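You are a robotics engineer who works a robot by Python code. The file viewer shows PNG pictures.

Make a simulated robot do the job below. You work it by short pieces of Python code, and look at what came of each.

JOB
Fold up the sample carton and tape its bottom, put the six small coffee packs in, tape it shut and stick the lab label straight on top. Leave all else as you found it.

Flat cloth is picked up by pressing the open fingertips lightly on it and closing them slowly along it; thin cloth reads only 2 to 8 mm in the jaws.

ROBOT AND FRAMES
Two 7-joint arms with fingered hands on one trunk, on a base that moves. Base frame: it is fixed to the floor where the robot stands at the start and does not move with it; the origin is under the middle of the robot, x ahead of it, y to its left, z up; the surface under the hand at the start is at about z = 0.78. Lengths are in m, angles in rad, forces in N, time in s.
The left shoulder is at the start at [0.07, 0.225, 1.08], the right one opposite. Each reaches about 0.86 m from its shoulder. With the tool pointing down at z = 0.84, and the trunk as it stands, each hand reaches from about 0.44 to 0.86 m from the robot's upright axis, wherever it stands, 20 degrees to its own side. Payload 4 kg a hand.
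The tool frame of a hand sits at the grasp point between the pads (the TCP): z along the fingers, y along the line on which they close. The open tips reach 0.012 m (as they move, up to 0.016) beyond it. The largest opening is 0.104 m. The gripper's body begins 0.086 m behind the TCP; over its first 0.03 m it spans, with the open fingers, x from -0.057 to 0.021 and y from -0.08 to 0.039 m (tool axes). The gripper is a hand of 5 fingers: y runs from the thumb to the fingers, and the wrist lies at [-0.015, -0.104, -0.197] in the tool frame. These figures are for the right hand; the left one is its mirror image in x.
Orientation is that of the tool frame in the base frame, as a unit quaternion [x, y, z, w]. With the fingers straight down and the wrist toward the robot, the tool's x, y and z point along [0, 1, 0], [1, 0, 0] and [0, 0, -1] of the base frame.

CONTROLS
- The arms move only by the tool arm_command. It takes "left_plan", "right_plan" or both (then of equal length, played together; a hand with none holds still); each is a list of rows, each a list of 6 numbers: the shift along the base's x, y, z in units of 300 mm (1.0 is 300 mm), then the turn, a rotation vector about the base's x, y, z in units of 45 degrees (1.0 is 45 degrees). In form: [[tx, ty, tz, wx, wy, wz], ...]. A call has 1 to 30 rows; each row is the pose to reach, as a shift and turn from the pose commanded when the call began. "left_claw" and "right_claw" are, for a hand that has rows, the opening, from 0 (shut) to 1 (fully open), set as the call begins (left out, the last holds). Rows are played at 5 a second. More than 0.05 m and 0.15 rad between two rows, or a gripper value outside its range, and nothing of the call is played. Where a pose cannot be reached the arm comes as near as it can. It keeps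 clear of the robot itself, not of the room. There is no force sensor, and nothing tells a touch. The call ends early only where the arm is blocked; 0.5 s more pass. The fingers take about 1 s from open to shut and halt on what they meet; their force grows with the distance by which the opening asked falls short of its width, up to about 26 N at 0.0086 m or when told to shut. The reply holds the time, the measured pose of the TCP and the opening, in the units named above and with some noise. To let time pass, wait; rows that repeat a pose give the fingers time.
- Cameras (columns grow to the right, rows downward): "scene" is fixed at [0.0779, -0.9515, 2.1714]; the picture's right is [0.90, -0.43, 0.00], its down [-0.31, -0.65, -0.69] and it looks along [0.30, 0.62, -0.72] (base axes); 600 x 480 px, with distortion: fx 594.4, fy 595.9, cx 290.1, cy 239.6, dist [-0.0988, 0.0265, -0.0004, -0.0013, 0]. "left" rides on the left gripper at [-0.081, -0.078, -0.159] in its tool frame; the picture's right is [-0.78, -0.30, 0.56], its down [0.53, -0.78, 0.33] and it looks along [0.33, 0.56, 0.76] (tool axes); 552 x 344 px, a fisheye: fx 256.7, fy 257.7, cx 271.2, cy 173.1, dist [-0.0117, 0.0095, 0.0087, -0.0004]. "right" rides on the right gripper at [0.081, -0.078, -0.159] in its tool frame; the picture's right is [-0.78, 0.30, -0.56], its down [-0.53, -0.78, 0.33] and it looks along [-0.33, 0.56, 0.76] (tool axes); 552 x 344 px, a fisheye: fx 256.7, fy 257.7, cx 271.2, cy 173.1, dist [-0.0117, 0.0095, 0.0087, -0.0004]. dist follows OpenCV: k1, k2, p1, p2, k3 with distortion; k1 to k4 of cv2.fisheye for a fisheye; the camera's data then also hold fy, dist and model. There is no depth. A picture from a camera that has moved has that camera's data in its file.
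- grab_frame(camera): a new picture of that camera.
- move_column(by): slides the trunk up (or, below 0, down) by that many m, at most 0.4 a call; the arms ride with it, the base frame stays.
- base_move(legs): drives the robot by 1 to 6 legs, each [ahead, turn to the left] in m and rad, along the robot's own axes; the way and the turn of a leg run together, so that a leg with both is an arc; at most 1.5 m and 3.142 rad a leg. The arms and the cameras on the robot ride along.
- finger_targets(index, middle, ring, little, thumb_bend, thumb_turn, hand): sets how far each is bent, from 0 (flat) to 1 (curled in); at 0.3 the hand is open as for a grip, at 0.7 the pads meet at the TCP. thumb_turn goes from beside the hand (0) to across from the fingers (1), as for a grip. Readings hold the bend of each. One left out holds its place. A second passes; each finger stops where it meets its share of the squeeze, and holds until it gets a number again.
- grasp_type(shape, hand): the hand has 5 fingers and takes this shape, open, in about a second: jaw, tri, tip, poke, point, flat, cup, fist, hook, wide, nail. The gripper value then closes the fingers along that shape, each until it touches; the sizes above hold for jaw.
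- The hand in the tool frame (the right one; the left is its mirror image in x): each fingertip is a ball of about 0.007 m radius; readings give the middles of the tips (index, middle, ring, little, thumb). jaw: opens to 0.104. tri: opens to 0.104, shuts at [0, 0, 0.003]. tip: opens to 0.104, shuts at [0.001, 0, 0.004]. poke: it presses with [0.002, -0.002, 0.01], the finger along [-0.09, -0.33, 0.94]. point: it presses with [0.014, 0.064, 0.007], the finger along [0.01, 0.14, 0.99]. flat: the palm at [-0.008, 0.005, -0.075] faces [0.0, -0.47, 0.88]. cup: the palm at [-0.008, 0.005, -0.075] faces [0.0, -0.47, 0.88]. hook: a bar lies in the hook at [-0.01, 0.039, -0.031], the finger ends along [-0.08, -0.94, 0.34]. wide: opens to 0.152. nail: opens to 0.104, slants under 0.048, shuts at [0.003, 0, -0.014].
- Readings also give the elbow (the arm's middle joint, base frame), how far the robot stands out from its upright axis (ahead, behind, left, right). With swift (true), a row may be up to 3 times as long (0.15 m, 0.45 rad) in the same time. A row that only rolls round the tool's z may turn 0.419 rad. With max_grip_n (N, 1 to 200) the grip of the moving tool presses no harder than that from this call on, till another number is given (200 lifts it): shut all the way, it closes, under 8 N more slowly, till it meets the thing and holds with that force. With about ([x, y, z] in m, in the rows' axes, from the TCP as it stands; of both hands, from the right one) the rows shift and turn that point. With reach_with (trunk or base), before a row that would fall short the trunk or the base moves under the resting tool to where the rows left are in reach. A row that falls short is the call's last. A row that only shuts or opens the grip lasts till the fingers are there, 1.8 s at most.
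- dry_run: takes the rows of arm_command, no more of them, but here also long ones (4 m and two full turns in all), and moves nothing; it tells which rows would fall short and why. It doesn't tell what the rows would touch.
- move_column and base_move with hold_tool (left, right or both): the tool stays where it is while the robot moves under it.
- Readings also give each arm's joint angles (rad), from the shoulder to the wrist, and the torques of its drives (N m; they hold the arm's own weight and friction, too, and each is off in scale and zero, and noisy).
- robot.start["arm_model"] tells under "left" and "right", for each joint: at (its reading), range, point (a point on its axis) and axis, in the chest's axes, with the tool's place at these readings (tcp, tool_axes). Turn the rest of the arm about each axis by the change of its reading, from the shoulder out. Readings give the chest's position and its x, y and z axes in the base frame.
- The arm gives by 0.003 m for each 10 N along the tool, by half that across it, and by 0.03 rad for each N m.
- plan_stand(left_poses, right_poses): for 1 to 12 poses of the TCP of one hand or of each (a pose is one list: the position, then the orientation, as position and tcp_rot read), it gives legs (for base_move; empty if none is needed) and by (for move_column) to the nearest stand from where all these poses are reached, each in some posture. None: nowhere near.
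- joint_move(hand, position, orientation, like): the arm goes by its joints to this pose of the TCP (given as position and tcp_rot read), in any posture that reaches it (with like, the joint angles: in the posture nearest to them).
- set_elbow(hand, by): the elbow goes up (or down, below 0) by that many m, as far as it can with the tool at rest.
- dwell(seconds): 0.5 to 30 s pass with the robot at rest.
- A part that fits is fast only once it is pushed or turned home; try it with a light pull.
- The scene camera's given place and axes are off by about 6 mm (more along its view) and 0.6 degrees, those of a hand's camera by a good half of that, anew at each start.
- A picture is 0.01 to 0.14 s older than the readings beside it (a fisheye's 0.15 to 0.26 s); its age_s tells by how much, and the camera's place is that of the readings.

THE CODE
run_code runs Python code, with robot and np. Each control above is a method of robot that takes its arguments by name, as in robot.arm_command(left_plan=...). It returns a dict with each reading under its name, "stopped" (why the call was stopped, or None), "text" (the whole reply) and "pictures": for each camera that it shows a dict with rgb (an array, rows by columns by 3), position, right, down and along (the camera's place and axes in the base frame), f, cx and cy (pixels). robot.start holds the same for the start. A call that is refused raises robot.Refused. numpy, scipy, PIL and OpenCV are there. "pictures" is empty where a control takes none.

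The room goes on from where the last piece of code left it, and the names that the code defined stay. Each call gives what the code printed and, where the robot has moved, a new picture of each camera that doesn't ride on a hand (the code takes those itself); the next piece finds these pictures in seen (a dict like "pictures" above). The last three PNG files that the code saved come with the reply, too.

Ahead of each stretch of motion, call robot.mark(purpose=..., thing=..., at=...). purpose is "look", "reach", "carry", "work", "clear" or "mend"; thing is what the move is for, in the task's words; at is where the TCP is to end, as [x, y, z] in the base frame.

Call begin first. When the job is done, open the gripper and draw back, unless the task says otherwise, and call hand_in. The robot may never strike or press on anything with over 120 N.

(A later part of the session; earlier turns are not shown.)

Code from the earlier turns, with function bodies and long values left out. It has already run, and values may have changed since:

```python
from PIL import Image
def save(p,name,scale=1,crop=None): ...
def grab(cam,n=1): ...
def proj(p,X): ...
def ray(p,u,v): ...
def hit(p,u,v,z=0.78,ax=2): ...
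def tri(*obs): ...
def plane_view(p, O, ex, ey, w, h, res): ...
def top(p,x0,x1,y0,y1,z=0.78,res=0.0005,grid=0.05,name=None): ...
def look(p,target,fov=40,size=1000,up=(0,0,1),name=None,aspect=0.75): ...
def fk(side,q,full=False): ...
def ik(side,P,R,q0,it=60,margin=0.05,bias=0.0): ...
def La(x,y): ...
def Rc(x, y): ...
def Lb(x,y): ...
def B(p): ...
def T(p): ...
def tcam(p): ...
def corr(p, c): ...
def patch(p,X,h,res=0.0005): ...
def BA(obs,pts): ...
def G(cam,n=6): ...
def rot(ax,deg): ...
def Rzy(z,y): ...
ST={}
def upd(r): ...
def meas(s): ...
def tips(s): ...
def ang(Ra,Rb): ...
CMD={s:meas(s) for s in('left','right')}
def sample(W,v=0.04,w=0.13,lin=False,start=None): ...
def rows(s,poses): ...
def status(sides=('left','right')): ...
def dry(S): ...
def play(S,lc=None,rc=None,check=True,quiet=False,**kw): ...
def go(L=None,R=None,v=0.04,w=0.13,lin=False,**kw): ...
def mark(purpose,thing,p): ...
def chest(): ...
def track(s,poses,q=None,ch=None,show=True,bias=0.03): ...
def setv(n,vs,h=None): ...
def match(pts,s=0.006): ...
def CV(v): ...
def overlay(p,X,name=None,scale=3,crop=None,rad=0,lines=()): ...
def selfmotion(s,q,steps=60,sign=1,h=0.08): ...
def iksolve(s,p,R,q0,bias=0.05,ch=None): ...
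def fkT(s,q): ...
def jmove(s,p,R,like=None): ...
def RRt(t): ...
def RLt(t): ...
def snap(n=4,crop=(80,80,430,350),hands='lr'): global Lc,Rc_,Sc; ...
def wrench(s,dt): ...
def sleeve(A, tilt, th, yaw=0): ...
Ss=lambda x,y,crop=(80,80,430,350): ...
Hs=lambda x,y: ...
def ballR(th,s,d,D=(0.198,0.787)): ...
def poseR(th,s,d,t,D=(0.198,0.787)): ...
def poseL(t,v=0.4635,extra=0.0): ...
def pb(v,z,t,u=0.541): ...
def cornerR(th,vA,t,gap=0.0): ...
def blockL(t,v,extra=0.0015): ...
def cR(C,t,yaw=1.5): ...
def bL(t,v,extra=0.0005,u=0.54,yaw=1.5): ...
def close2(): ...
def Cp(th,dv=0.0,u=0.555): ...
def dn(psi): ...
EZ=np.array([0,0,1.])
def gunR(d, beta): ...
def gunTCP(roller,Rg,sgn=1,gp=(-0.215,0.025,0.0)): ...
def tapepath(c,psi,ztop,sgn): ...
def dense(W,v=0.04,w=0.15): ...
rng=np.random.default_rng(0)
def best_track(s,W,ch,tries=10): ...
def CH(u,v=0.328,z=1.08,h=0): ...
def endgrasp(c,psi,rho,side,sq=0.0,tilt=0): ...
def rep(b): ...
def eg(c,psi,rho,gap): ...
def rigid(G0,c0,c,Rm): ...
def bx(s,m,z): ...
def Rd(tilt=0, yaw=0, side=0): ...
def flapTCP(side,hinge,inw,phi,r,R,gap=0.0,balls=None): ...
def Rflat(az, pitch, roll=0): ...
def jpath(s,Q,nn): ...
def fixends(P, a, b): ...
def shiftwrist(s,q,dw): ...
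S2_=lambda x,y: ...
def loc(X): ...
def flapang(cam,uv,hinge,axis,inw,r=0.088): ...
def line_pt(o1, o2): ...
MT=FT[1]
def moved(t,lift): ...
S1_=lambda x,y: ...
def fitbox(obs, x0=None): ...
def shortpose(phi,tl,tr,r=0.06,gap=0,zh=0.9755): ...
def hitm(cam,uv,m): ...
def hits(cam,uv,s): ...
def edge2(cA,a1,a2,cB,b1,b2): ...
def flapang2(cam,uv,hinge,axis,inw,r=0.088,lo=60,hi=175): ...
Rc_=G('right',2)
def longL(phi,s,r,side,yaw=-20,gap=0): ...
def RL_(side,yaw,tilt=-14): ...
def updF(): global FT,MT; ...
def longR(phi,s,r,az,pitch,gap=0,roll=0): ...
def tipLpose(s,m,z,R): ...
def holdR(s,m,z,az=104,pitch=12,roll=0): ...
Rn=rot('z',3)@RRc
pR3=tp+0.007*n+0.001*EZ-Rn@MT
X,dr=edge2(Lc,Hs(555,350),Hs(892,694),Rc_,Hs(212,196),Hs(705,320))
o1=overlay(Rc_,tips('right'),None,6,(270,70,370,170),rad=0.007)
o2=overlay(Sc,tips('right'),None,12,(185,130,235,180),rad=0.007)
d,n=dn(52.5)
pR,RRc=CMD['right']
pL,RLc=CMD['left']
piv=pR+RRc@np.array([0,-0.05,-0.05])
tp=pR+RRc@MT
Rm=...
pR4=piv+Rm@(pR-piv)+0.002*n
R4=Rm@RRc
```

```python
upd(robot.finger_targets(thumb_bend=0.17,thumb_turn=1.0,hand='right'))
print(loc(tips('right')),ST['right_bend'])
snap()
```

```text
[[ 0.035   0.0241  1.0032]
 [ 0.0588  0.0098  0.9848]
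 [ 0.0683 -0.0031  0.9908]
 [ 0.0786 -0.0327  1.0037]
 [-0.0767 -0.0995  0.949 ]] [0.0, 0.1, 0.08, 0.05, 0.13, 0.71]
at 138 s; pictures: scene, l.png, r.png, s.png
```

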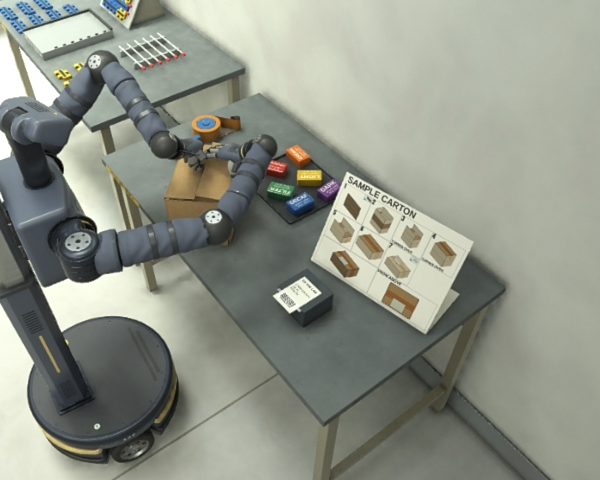

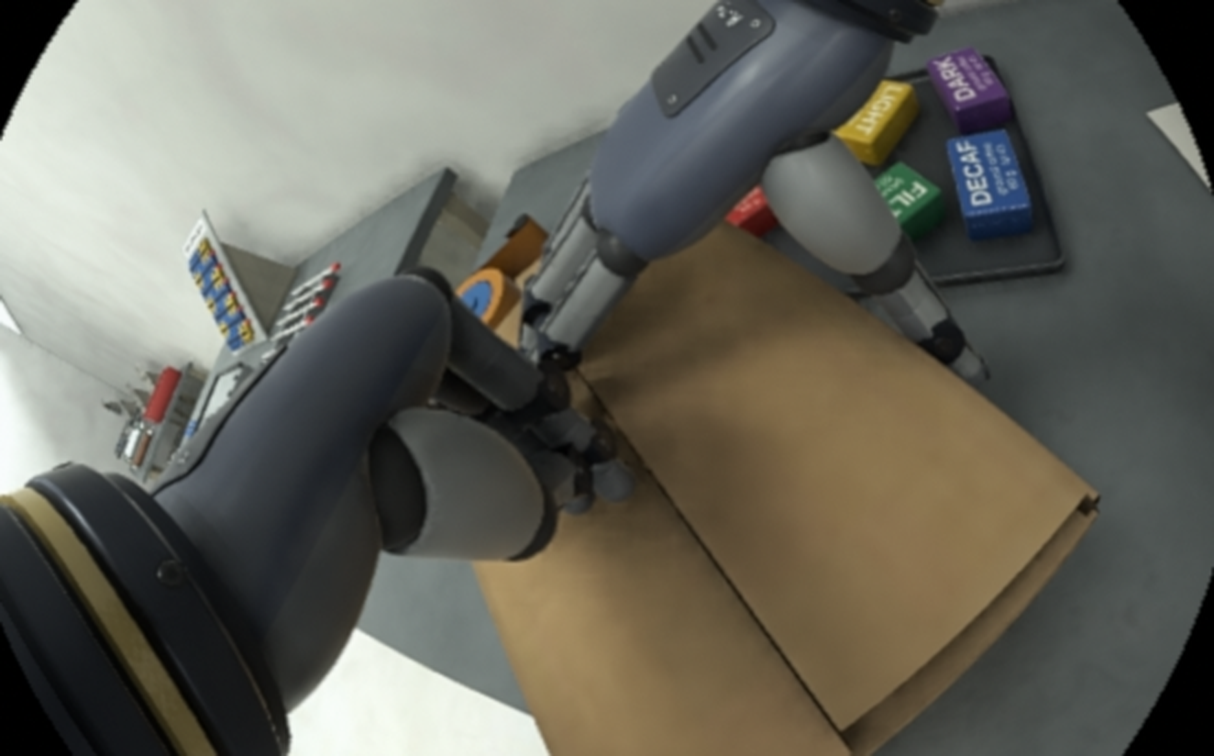

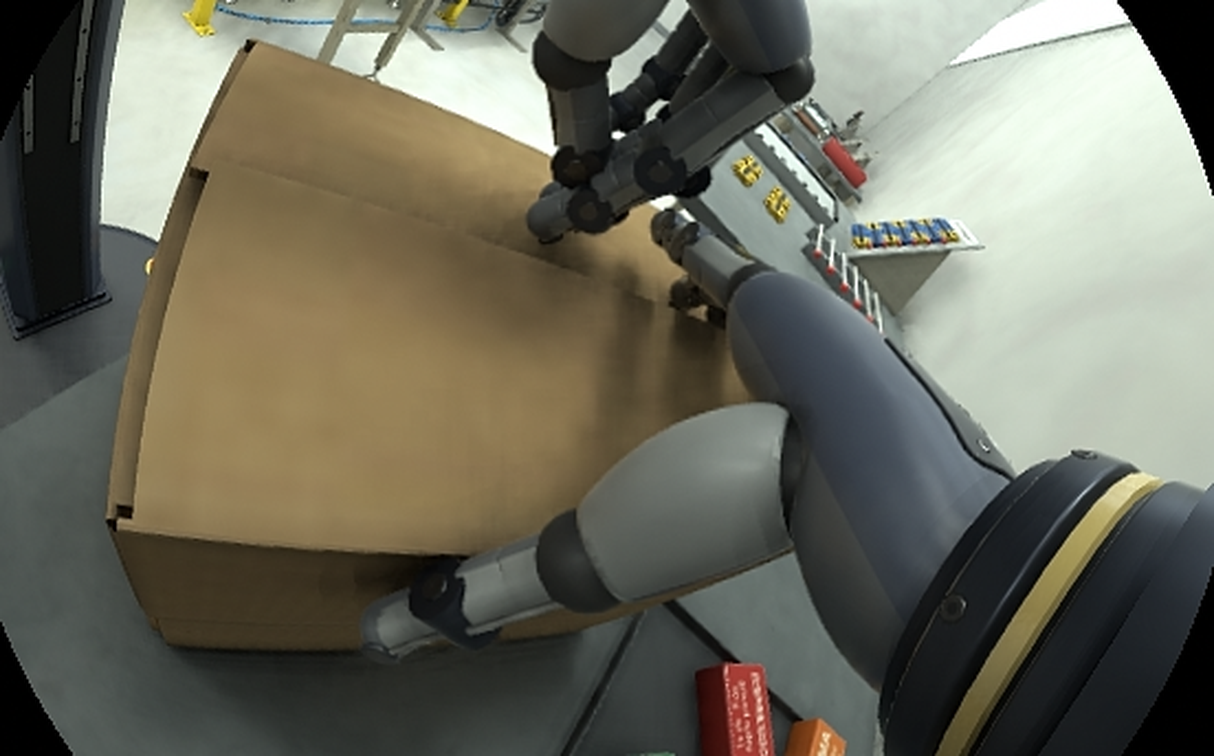

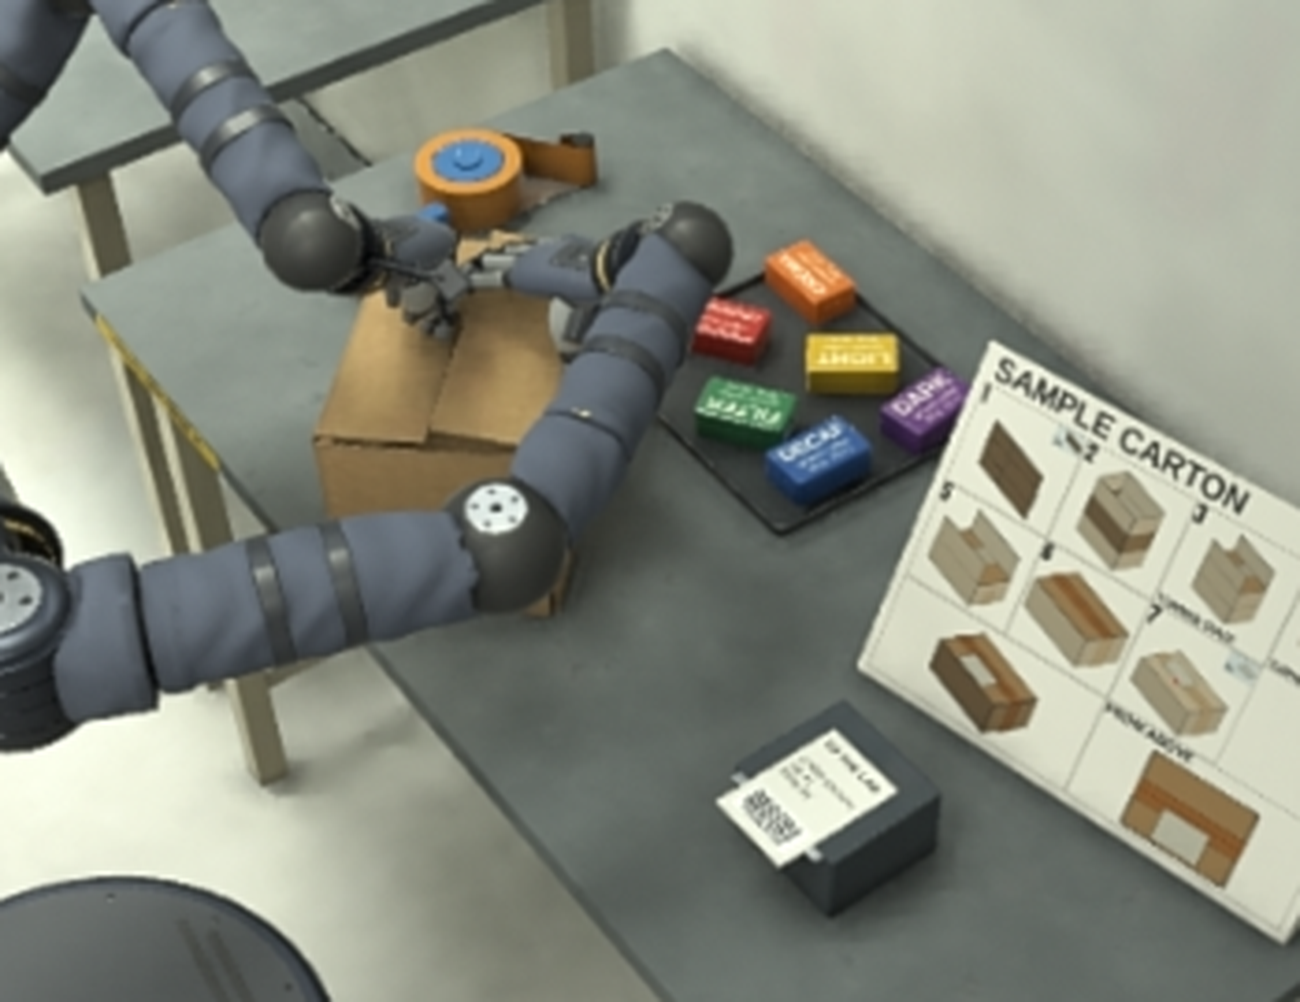

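```python
for nm,o in {'seam near L flap':((Lc,*Hs(849,752)),(Rc_,*Hs(188,167)),(Sc,*S1_(423,441))),'seam near R flap':((Lc,*Hs(843,729)),(Rc_,*Hs(209,172))),'near right hinge':((Lc,*Hs(1086,492)),(Rc_,*Hs(133,528))),'near left hinge':((Rc_,*Hs(257,41)),(Sc,*S1_(314,436)))}.items():
    X,e=tri(*o);print(nm,loc(X),e)
X,dr=edge2(Lc,Hs(580,373),Hs(843,729),Rc_,Hs(209,172),Hs(660,300));print('R flap edge',loc(X),dr@np.array([d,n,EZ]).T)
x=fitbox([(Lc,Hs(1099,500),(-0.133,-0.0925,0.975)),(Rc_,Hs(113,523),(-0.133,-0.0925,0.975)),(Rc_,Hs(167,647),(-0.133,-0.0925,0.782)),(Rc_,Hs(248,42),(-0.133,0.0925,0.975)),(Sc,S1_(314,440),(-0.133,0.0925,0.975)),(Sc,S1_(553,616),(-0.133,-0.0925,0.782)),(Sc,S1_(492,232),(0.129,0,0.982)),(Lc,Hs(846,740),(-0.129,0,0.981))])
print([ (j['range']) for j in robot.start['arm_model']['left']['joints']] if 'joints' in robot.start['arm_model']['left'] else robot.start['arm_model']['left'])
```

```text
seam near L flap [-0.1361  0.0189  0.9826] [0.0012, 0.0037, 0.0026]
seam near R flap [-0.1305  0.0172  0.9802] [0.0015, 0.0015]
near right hinge [-0.1399 -0.0769  0.968 ] [0.0012, 0.0012]
near left hinge [-0.127   0.1072  0.9781] [0.0023, 0.0023]
R flap edge [-0.0013  0.0038  0.9857] [-0.9932  0.1067 -0.0476]
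fit [ 0.5376  0.3153 47.7053] res mm [1.9 3.2 5.4 5.1 1.2 8.3 5.9 3.5]
{'at': [0.40614, 1.37741, 0.35727, 2.06664, 1.45718, -1.75842, 0.42795], 'range': [[-1.15192, 2.96706], [-0.40143, 2.56563], [-2.56563, 2.56563], [0.03491, 2.51327], [-2.86234, 2.86234], [-2.00713, 2.00713], [-3.00197, 3.00197]], 'point': [[0.0698, 0.1548, 0.0001], [0.0698, 0.2248, 0.0001], [0.0773, 0.322, -0.0173], [0.1094, 0.55, -0.0444], [0.1773, 0.5275, 0.0272], [0.3041, 0.4415, 0.172], [0.3372, 0.4415, 0.1281]], 'axis': [[0.0, -1.0, -0.0002], [0.9186, -0.0001, 0.3952], [-0.0759, -0.9814, 0.1763], [0.6846, -0.1799, -0.7064], [-0.6015, 0.4079, -0.6869], [-0.3314, -0.9098, -0.25], [-0.6019, -0.0002, 0.7986]], 'slides': [False, False, False, False, False, False, False], 'tcp': [0.4086, 0.4265, -0.0253], 'tool_axes': [[0.0, 1.0, 0.0002], [1.0, 0.0, 0.0001], [0.0001, 0.0002, -1.0]]}
at 138 s; pictures: none, as the robot has not moved
```

```python
bc=bx(-0.002,0.0045,0);d,n=dn(46.8);print(bc)
ga=9.0;gf=np.array([np.cos(np.radians(ga)),np.sin(np.radians(ga)),0]);gl=np.cross(EZ,gf);Rg0=np.array([gf,gl,EZ]).T
rol0=np.array([0.885,0.66,0.81]);GP=(-0.20,0.025,0.0)
pg,Rgr=gunTCP(rol0,Rg0,1,GP);print(pg)
W=[CMD['left'],(CMD['left'][0]+[-0.01,0.02,0.06],CMD['left'][1]),(np.array([0.62,0.55,1.04]),Rzy(-EZ,[0.3,0.95,0])),(pg+[0,0,0.13],Rgr),(pg,Rgr),(pg+[0,0,0.2],Rgr)]
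def tp_(s_,dz,b,zt=0.98): return gunTCP(bx(s_,0,zt+dz),gunR(d,b),1,GP)
W2=[tp_(-0.1,0.15,45),tp_(-0.19,0.03,10)]+[tp_(*a) for a in [(-0.145,-0.04,-5),(-0.143,0,0),(-0.125,0.012,10),(0,0.012,25),(0.13,0.012,40),(0.143,0,55),(0.143,-0.04,60),(0.143,-0.04,30)]]
q=np.array(ST['left_joint angles'])
for a,b in zip((W+W2)[:-1],(W+W2)[1:]):
    r=track('left',dense([a,b],0.04,0.13),q,show=False);q=r[-1][0];print(b[0].round(3),q.round(2),round(max(x[1] for x in r),4),r[-1][3].round(2),'wrist',(b[0]+b[1]@[0.015,-0.104,-0.197]).round(2))
```

```text
[0.5377 0.3151 0.    ]
[0.6836 0.6534 0.81  ]
[0.509 0.329 1.057] [ 2.3   0.21 -1.85  1.85  1.57 -1.73  2.11] 0.0 [0.36 0.58 1.3 ] wrist [0.39 0.27 1.24]
[0.62 0.55 1.04] [ 2.13  0.58 -1.95  1.5   1.48 -1.91  2.09] 0.0 [0.37 0.69 1.23] wrist [0.57 0.46 1.24]
[0.684 0.653 0.94 ] [ 1.82  0.57 -1.9   1.03  1.33 -1.9   2.17] 0.0 [0.41 0.68 1.15] wrist [0.69 0.55 1.14]
[0.684 0.653 0.81 ] [ 1.52  0.57 -1.76  1.01  1.15 -1.78  2.25] 0.0 [0.41 0.68 1.07] wrist [0.69 0.55 1.01]
[0.684 0.653 1.01 ] [ 1.95  0.52 -1.97  0.96  1.4  -1.96  2.07] 0.0 [0.4  0.67 1.19] wrist [0.69 0.55 1.21]
[0.554 0.332 1.289] [ 1.41 -0.1  -0.09  0.28  2.22 -1.61  2.69] 0.2085 [0.43 0.48 1.05] wrist [0.47 0.53 1.23]
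[0.415 0.184 1.211] [ 1.41 -0.35 -0.25  0.28  2.22 -1.61  2.69] 0.2188 [0.41 0.4  1.06] wrist [0.34 0.4  1.21]
[0.409 0.179 1.137] [ 1.41 -0.28 -0.52  0.28  2.22 -1.61  2.69] 0.2271 [0.41 0.42 1.05] wrist [0.34 0.39 1.16]
[0.423 0.193 1.18 ] [ 1.41 -0.28 -0.4   0.28  2.22 -1.61  2.69] 0.2271 [0.41 0.42 1.05] wrist [0.35 0.4  1.19]
[0.459 0.231 1.193] [ 1.41 -0.22 -0.29  0.28  2.22 -1.61  2.69] 0.2264 [0.42 0.44 1.05] wrist [0.39 0.44 1.19]
[0.58  0.36  1.184] [ 1.41  0.11 -0.29  0.28  2.22 -1.76  2.69] 0.2206 [0.44 0.55 1.05] wrist [0.51 0.57 1.15]
[0.702 0.49  1.161] [ 1.21  0.21  0.02  0.28  2.22 -1.65  2.69] 0.1535 [0.43 0.59 0.99] wrist [0.62 0.69 1.11]
[0.738 0.528 1.115] [ 1.14  0.25  0.02  0.28  2.22 -1.62  2.69] 0.1231 [0.42 0.6  0.97] wrist [0.64 0.72 1.04]
[0.746 0.536 1.062] [ 1.06  0.26  0.02  0.28  2.22 -1.64  2.69] 0.1178 [0.41 0.61 0.95] wrist [0.65 0.72 0.98]
[0.689 0.476 1.126] [ 1.17  0.22  0.02  0.28  2.22 -1.71  2.69] 0.115 [0.42 0.59 0.98] wrist [0.61 0.68 1.09]
at 138 s; pictures: none, as the robot has not moved
```

```python
ch=chest()
def allsol(s,p,R,tries=25,ch=None):
    out=[]
    for k in range(tries):
        q0=np.r_[rng.uniform(0.0,2.2),rng.uniform(0.1,1.1),rng.uniform(-2,0.5),1.6,rng.uniform(-2.5,2.5),rng.uniform(-1.5,1.5),rng.uniform(-2.5,2.5)]
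        c,C=ch or chest();q,e,a,el=ik(s,C.T@(np.array(p)-c),C.T@R,q0,it=80,bias=0.05)
        if e<0.002 and a<0.02 and q[1]<1.5 and all(np.abs(q-o[0]).max()>0.5 for o in out): out.append((q,c+C@el))
    return out
for nm,P in [('grasp',(pg,Rgr)),('start',W2[2]),('mid',W2[5]),('end',W2[8]),('cut',W2[9]),('via',W2[0])]:
    print(nm)
    for q,el in allsol('left',*P,14): print('   ',q.round(2),el.round(2))
```

```text
grasp
    [ 1.64  0.54 -2.02  1.01 -1.79  1.68 -0.86] [0.42 0.67 1.1 ]
    [ 1.06 -0.23  0.7   1.01  1.77  1.67 -1.88] [0.39 0.46 0.94]
start
    [ 2.22  0.56 -1.9   2.35 -0.28 -0.42  0.7 ] [0.36 0.68 1.26]
mid
    [ 0.94  0.74 -0.47  1.92 -1.03  0.61  1.31] [0.34 0.74 0.95]
    [ 2.13  1.01 -2.06  1.92 -2.19 -0.56  2.84] [0.3  0.8  1.18]
    [ 0.84  0.49 -0.21  1.92  1.82 -0.86 -1.68] [0.35 0.68 0.91]
    [ 1.61  1.06 -1.41  1.92  0.34  0.39  0.19] [0.31 0.81 1.1 ]
end
    [ 0.82  0.56 -0.2   1.06 -0.54  1.07  0.98] [0.34 0.7  0.91]
    [ 1.18  0.88 -1.21  1.06  0.46  1.05  0.47] [0.34 0.77 1.01]
    [ 0.9   0.14  0.56  1.06  1.74 -1.44 -1.89] [0.38 0.58 0.9 ]
    [ 1.27  0.9  -1.38  1.06 -2.54 -1.08 -2.73] [0.34 0.77 1.02]
cut
    [ 1.36  1.   -1.25  1.38  0.16  0.89  0.34] [0.33 0.8  1.05]
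    [ 1.05  0.88 -0.71  1.38 -0.3   0.91  0.64] [0.33 0.77 0.99]
via
    [ 1.59  0.94 -1.13  1.98  0.69  0.06  0.22] [0.34 0.78 1.1 ]
    [ 1.57  0.93 -1.1   1.98 -2.66 -0.06 -2.72] [0.34 0.78 1.09]
    [ 1.51  0.91 -1.02  1.98 -0.38  0.05  1.26] [0.35 0.78 1.08]
    [ 1.94  0.98 -1.56  1.99 -1.68 -0.26  2.71] [0.32 0.79 1.16]
at 138 s; pictures: none, as the robot has not moved
```

```python
mark('reach','tape gun',pg)
go(L=[(CMD['left'][0]+[-0.015,0.015,0.055],CMD['left'][1]),(np.array([0.59,0.52,1.045]),Rzy(-EZ,[0.45,0.89,0])),(pg+[0,0,0.12],Rgr)],v=0.045,lc=0.55)
print(loc(tips('right')),ST['right_bend'])
snap()
```

```text
left p [0.6822 0.6536 0.9301] err mm [-1.3  0.2  0.1] rot [-0.3 -0.2  0.2] w 0.0565 q [ 1.95  0.51 -2.24  1.05  1.59 -1.74  2.2 ] elb [0.4  0.67 1.18]
[[ 0.0349  0.023   1.0032]
 [ 0.0593  0.0098  0.9845]
 [ 0.0707 -0.0009  0.9908]
 [ 0.0838 -0.0293  1.0038]
 [-0.062  -0.1108  0.9476]] [0.0, 0.1, 0.07, 0.05, 0.16, 0.74]
at 142 s; pictures: scene, l.png, r.png, s.png
```

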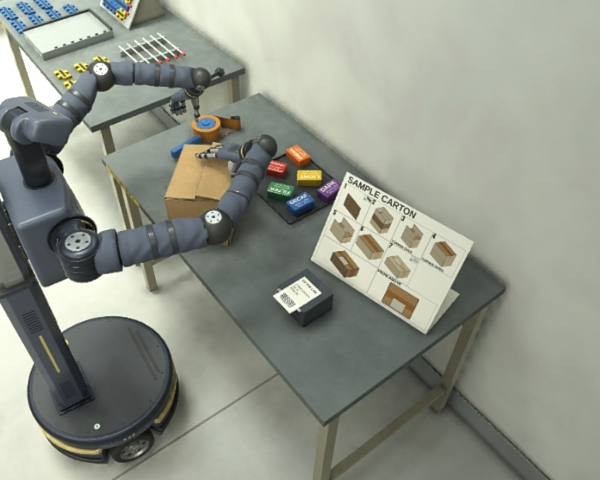

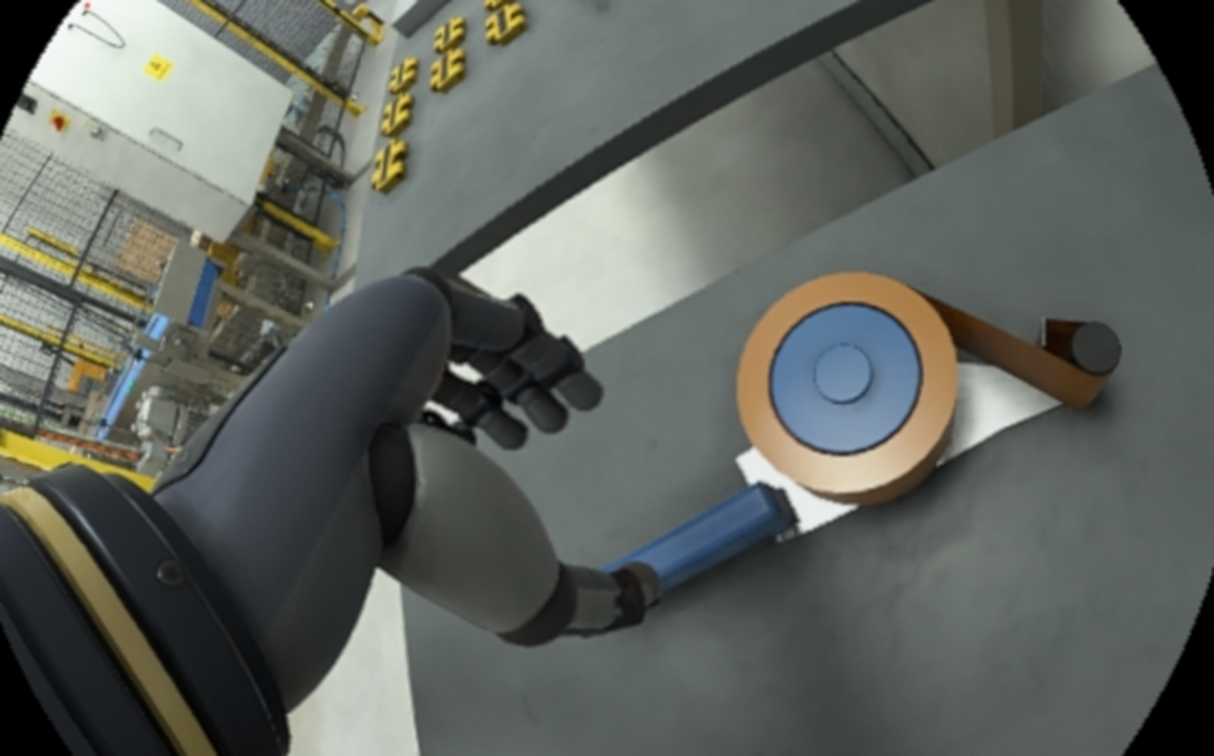

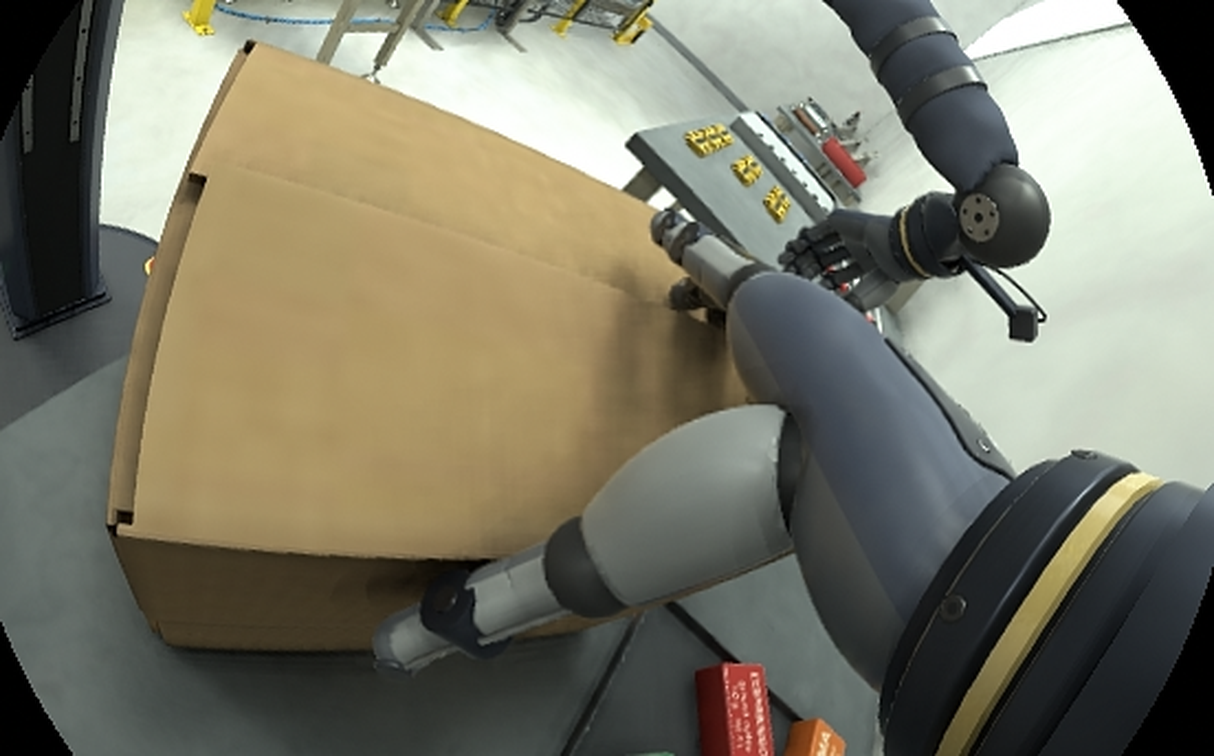

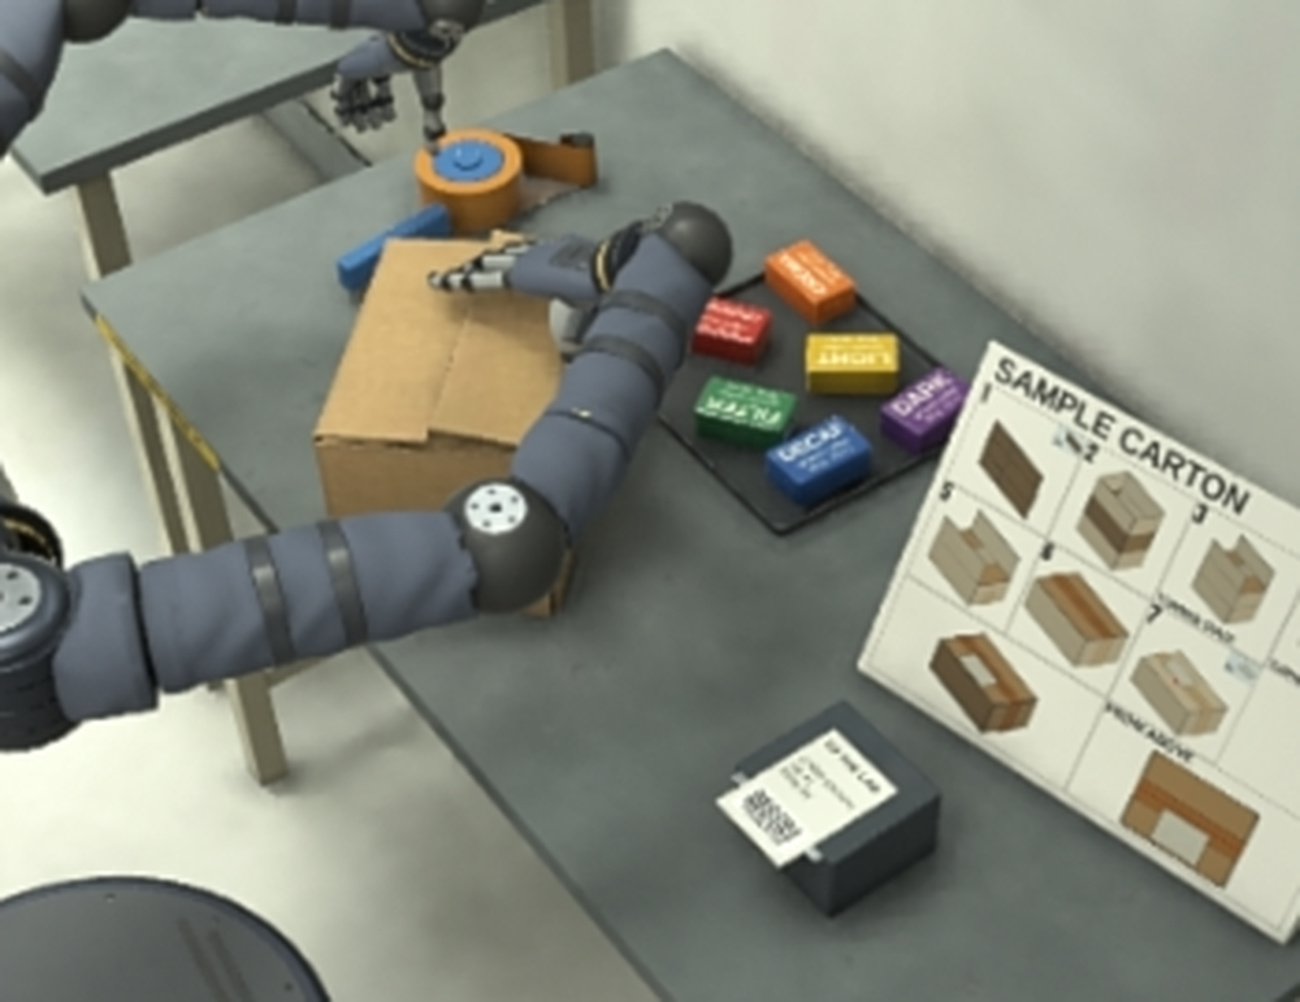

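```python
Lg=G('left',8);Sg=G('scene',8)
im=top(Lg,0.56,0.93,0.58,0.78,0.826,0.0003,0.02)
Image.fromarray(im).save('o.png')
save(Lg,'l.png',10,(400,110,530,205))
save(Sg,'s.png',14,(160,100,255,165))
```

```text
at 142 s; pictures: o.png, l.png, s.png
```

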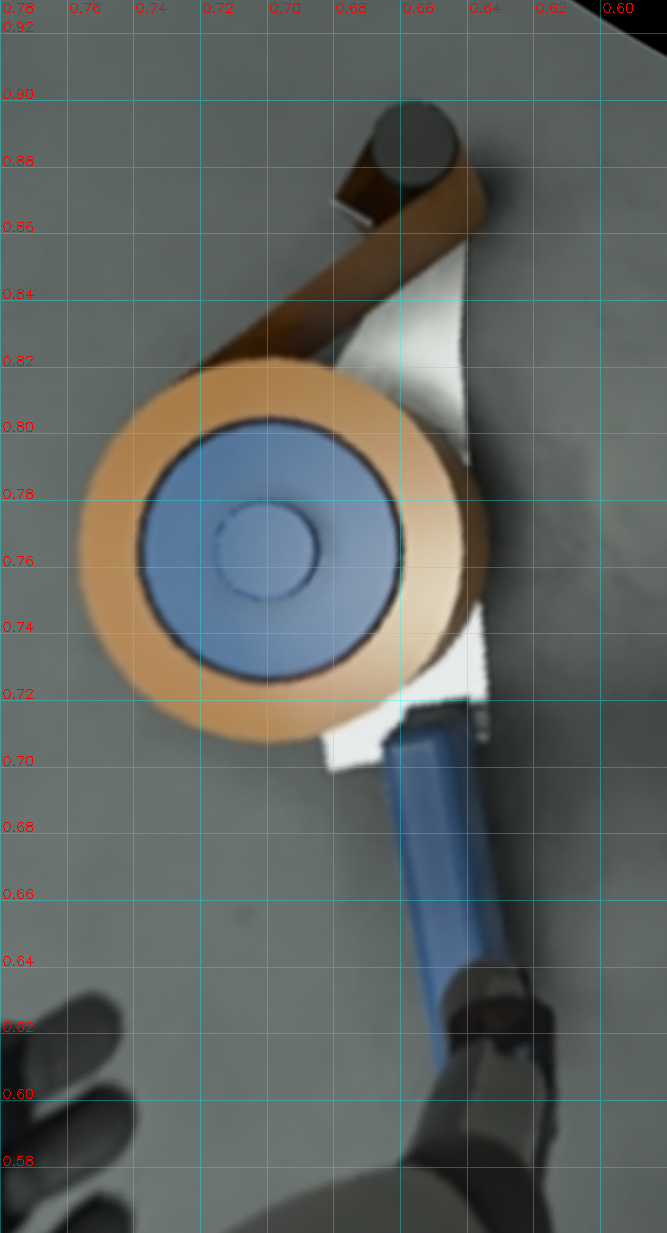

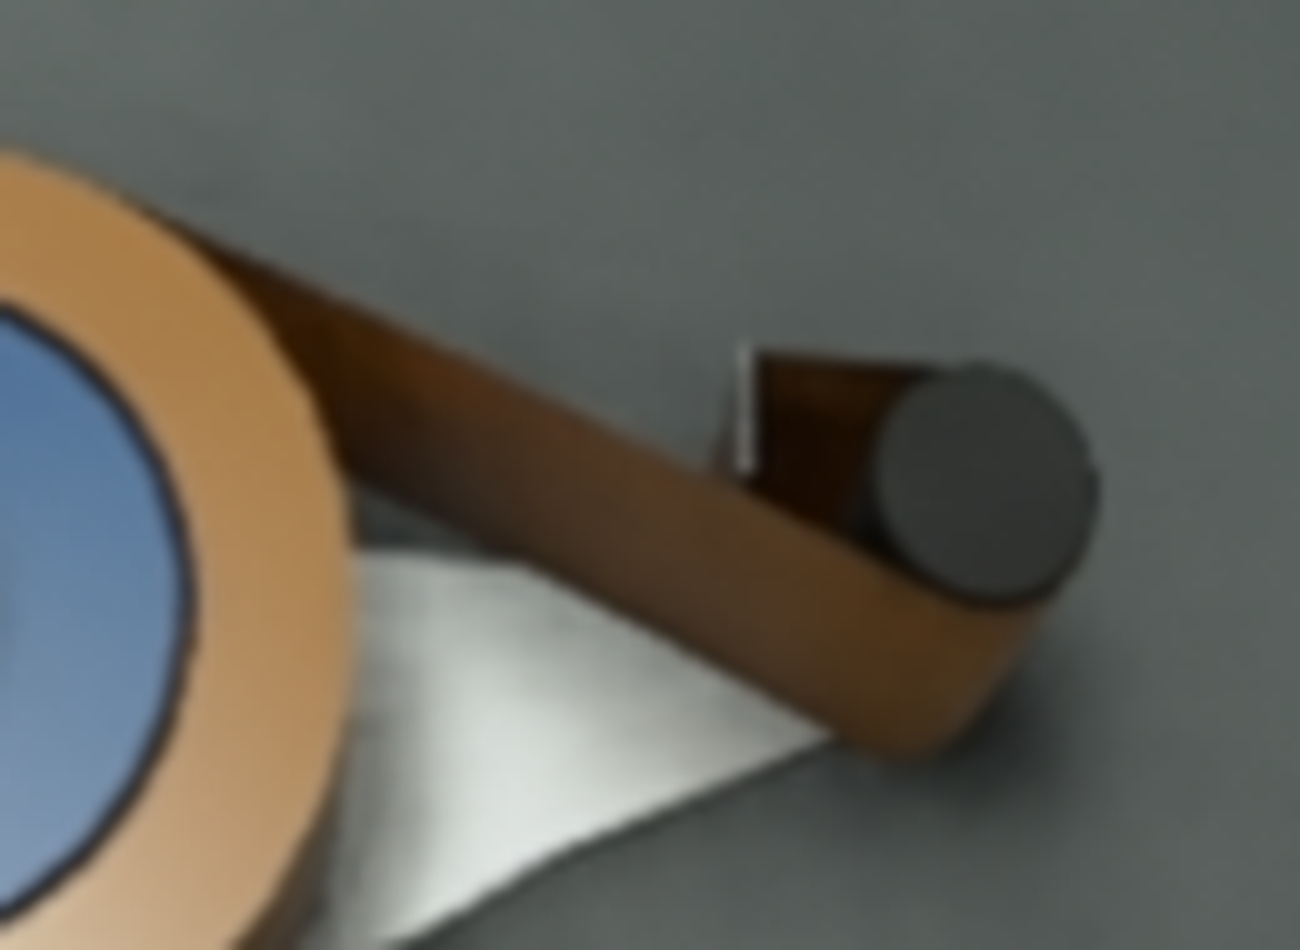

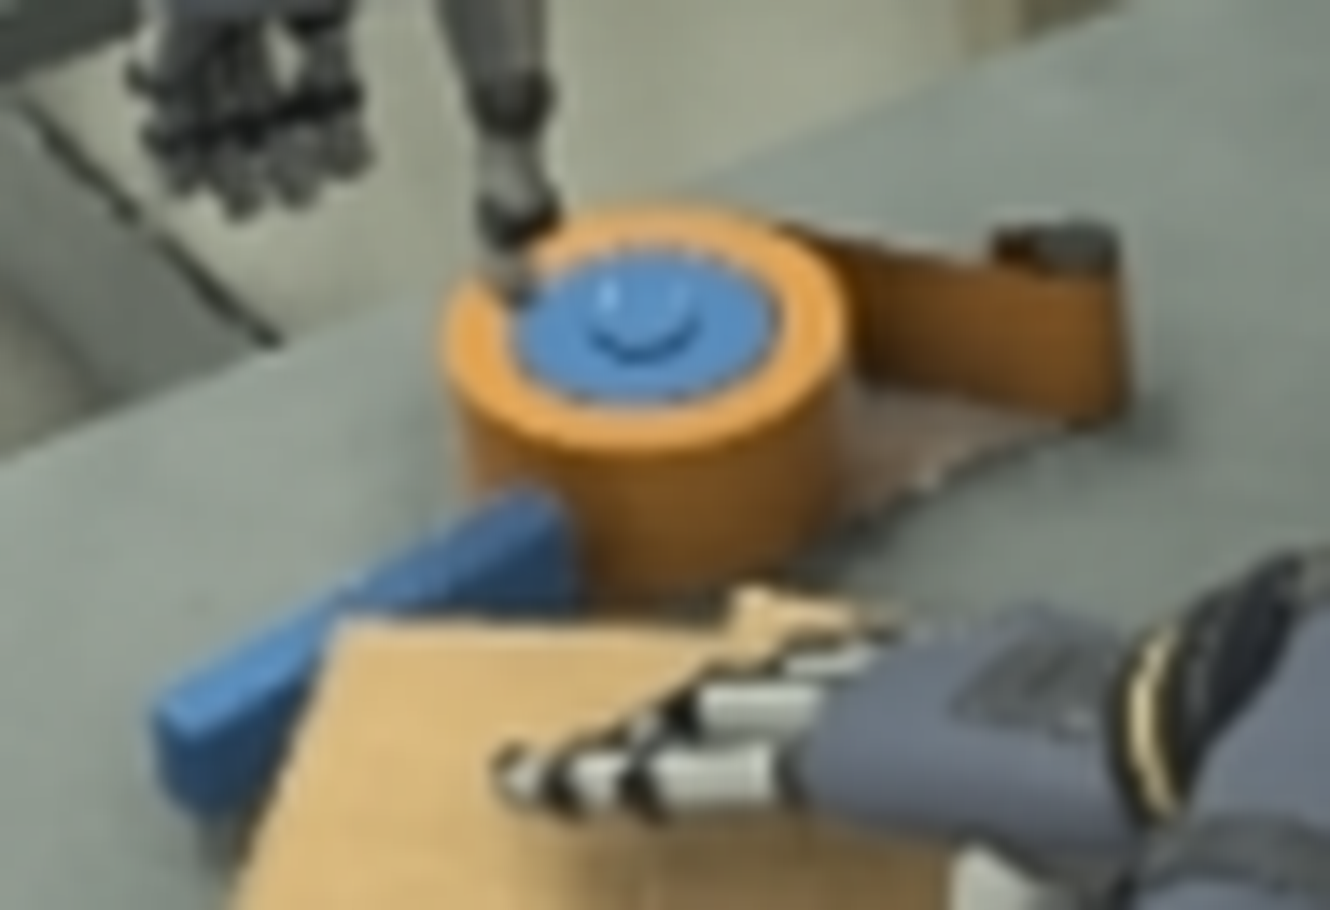

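```python
ga=9.6;gf=np.array([np.cos(np.radians(ga)),np.sin(np.radians(ga)),0]);gl=np.cross(EZ,gf);Rg0=np.array([gf,gl,EZ]).T
rol0=np.array([0.8823,0.6532,0.811]);GP=(-0.198,0.031,0.0)
pg,Rgr=gunTCP(rol0,Rg0,1,GP);print(pg)
mark('reach','tape gun',pg)
go(L=[(pg+[0,0,0.03],Rgr),(pg,Rgr)],v=[0.035,0.015],lc=0.45)
go(L=[(pg,Rgr)],lc=0.0)
print(ST['left_fingertips'],ST['left_bend'])
Lg0=G('left',4);save(Lg0,'r.png',2.2);Pg0=meas('left')
tqg=np.array(ST['left_joint torques'])
mark('carry','tape gun',pg+[0,0,0.03])
go(L=[(pg+[0,0,0.03],Rgr)],v=0.01)
print(ST['left_fingertips'],ST['left_bend'],wrench('left',np.array(ST['left_joint torques'])-tqg))
Lc=G('left',4);save(Lc,'l.png',2.2);Sc=G('scene',4);save(Sc,'s.png',10,(150,80,280,180))
```

```text
[0.6819 0.6507 0.811 ]
left p [0.6791 0.6511 0.8104] err mm [-2.8  0.3 -0.6] rot [-0.3 -0.2  0.1] w 0.0471 q [ 1.72  0.52 -2.18  1.04  1.48 -1.61  2.32] elb [0.42 0.67 1.12]
left p [0.6786 0.6512 0.8099] err mm [-3.3  0.4 -1.1] rot [-0.3 -0.2 -0. ] w 0.0167 q [ 1.72  0.52 -2.18  1.04  1.49 -1.61  2.32] elb [0.42 0.67 1.12]
[[-0.0061, 0.0142, 0.0025], [0.0108, 0.0136, 0.0046], [0.0268, 0.0128, 0.0004], [0.0428, 0.0118, -0.0115], [0.0014, -0.0186, 0.0026]] [0.66, 0.65, 0.66, 0.68, 0.62, 1.0]
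left p [0.6796 0.6507 0.8397] err mm [-2.3 -0.1 -1.3] rot [-0.7  0.1 -0. ] w 0.013 q [ 1.77  0.53 -2.16  1.05  1.49 -1.66  2.29] elb [0.41 0.67 1.13]
[[-0.0055, 0.0161, 0.0041], [0.0112, 0.0139, 0.0043], [0.0271, 0.0118, -0.0006], [0.0417, 0.0102, -0.012], [-0.0016, -0.0156, 0.0033]] [0.63, 0.65, 0.67, 0.7, 0.63, 1.0] [ 0.4139 -0.8919  2.9485]
at 146 s; pictures: scene, r.png, l.png, s.png
```

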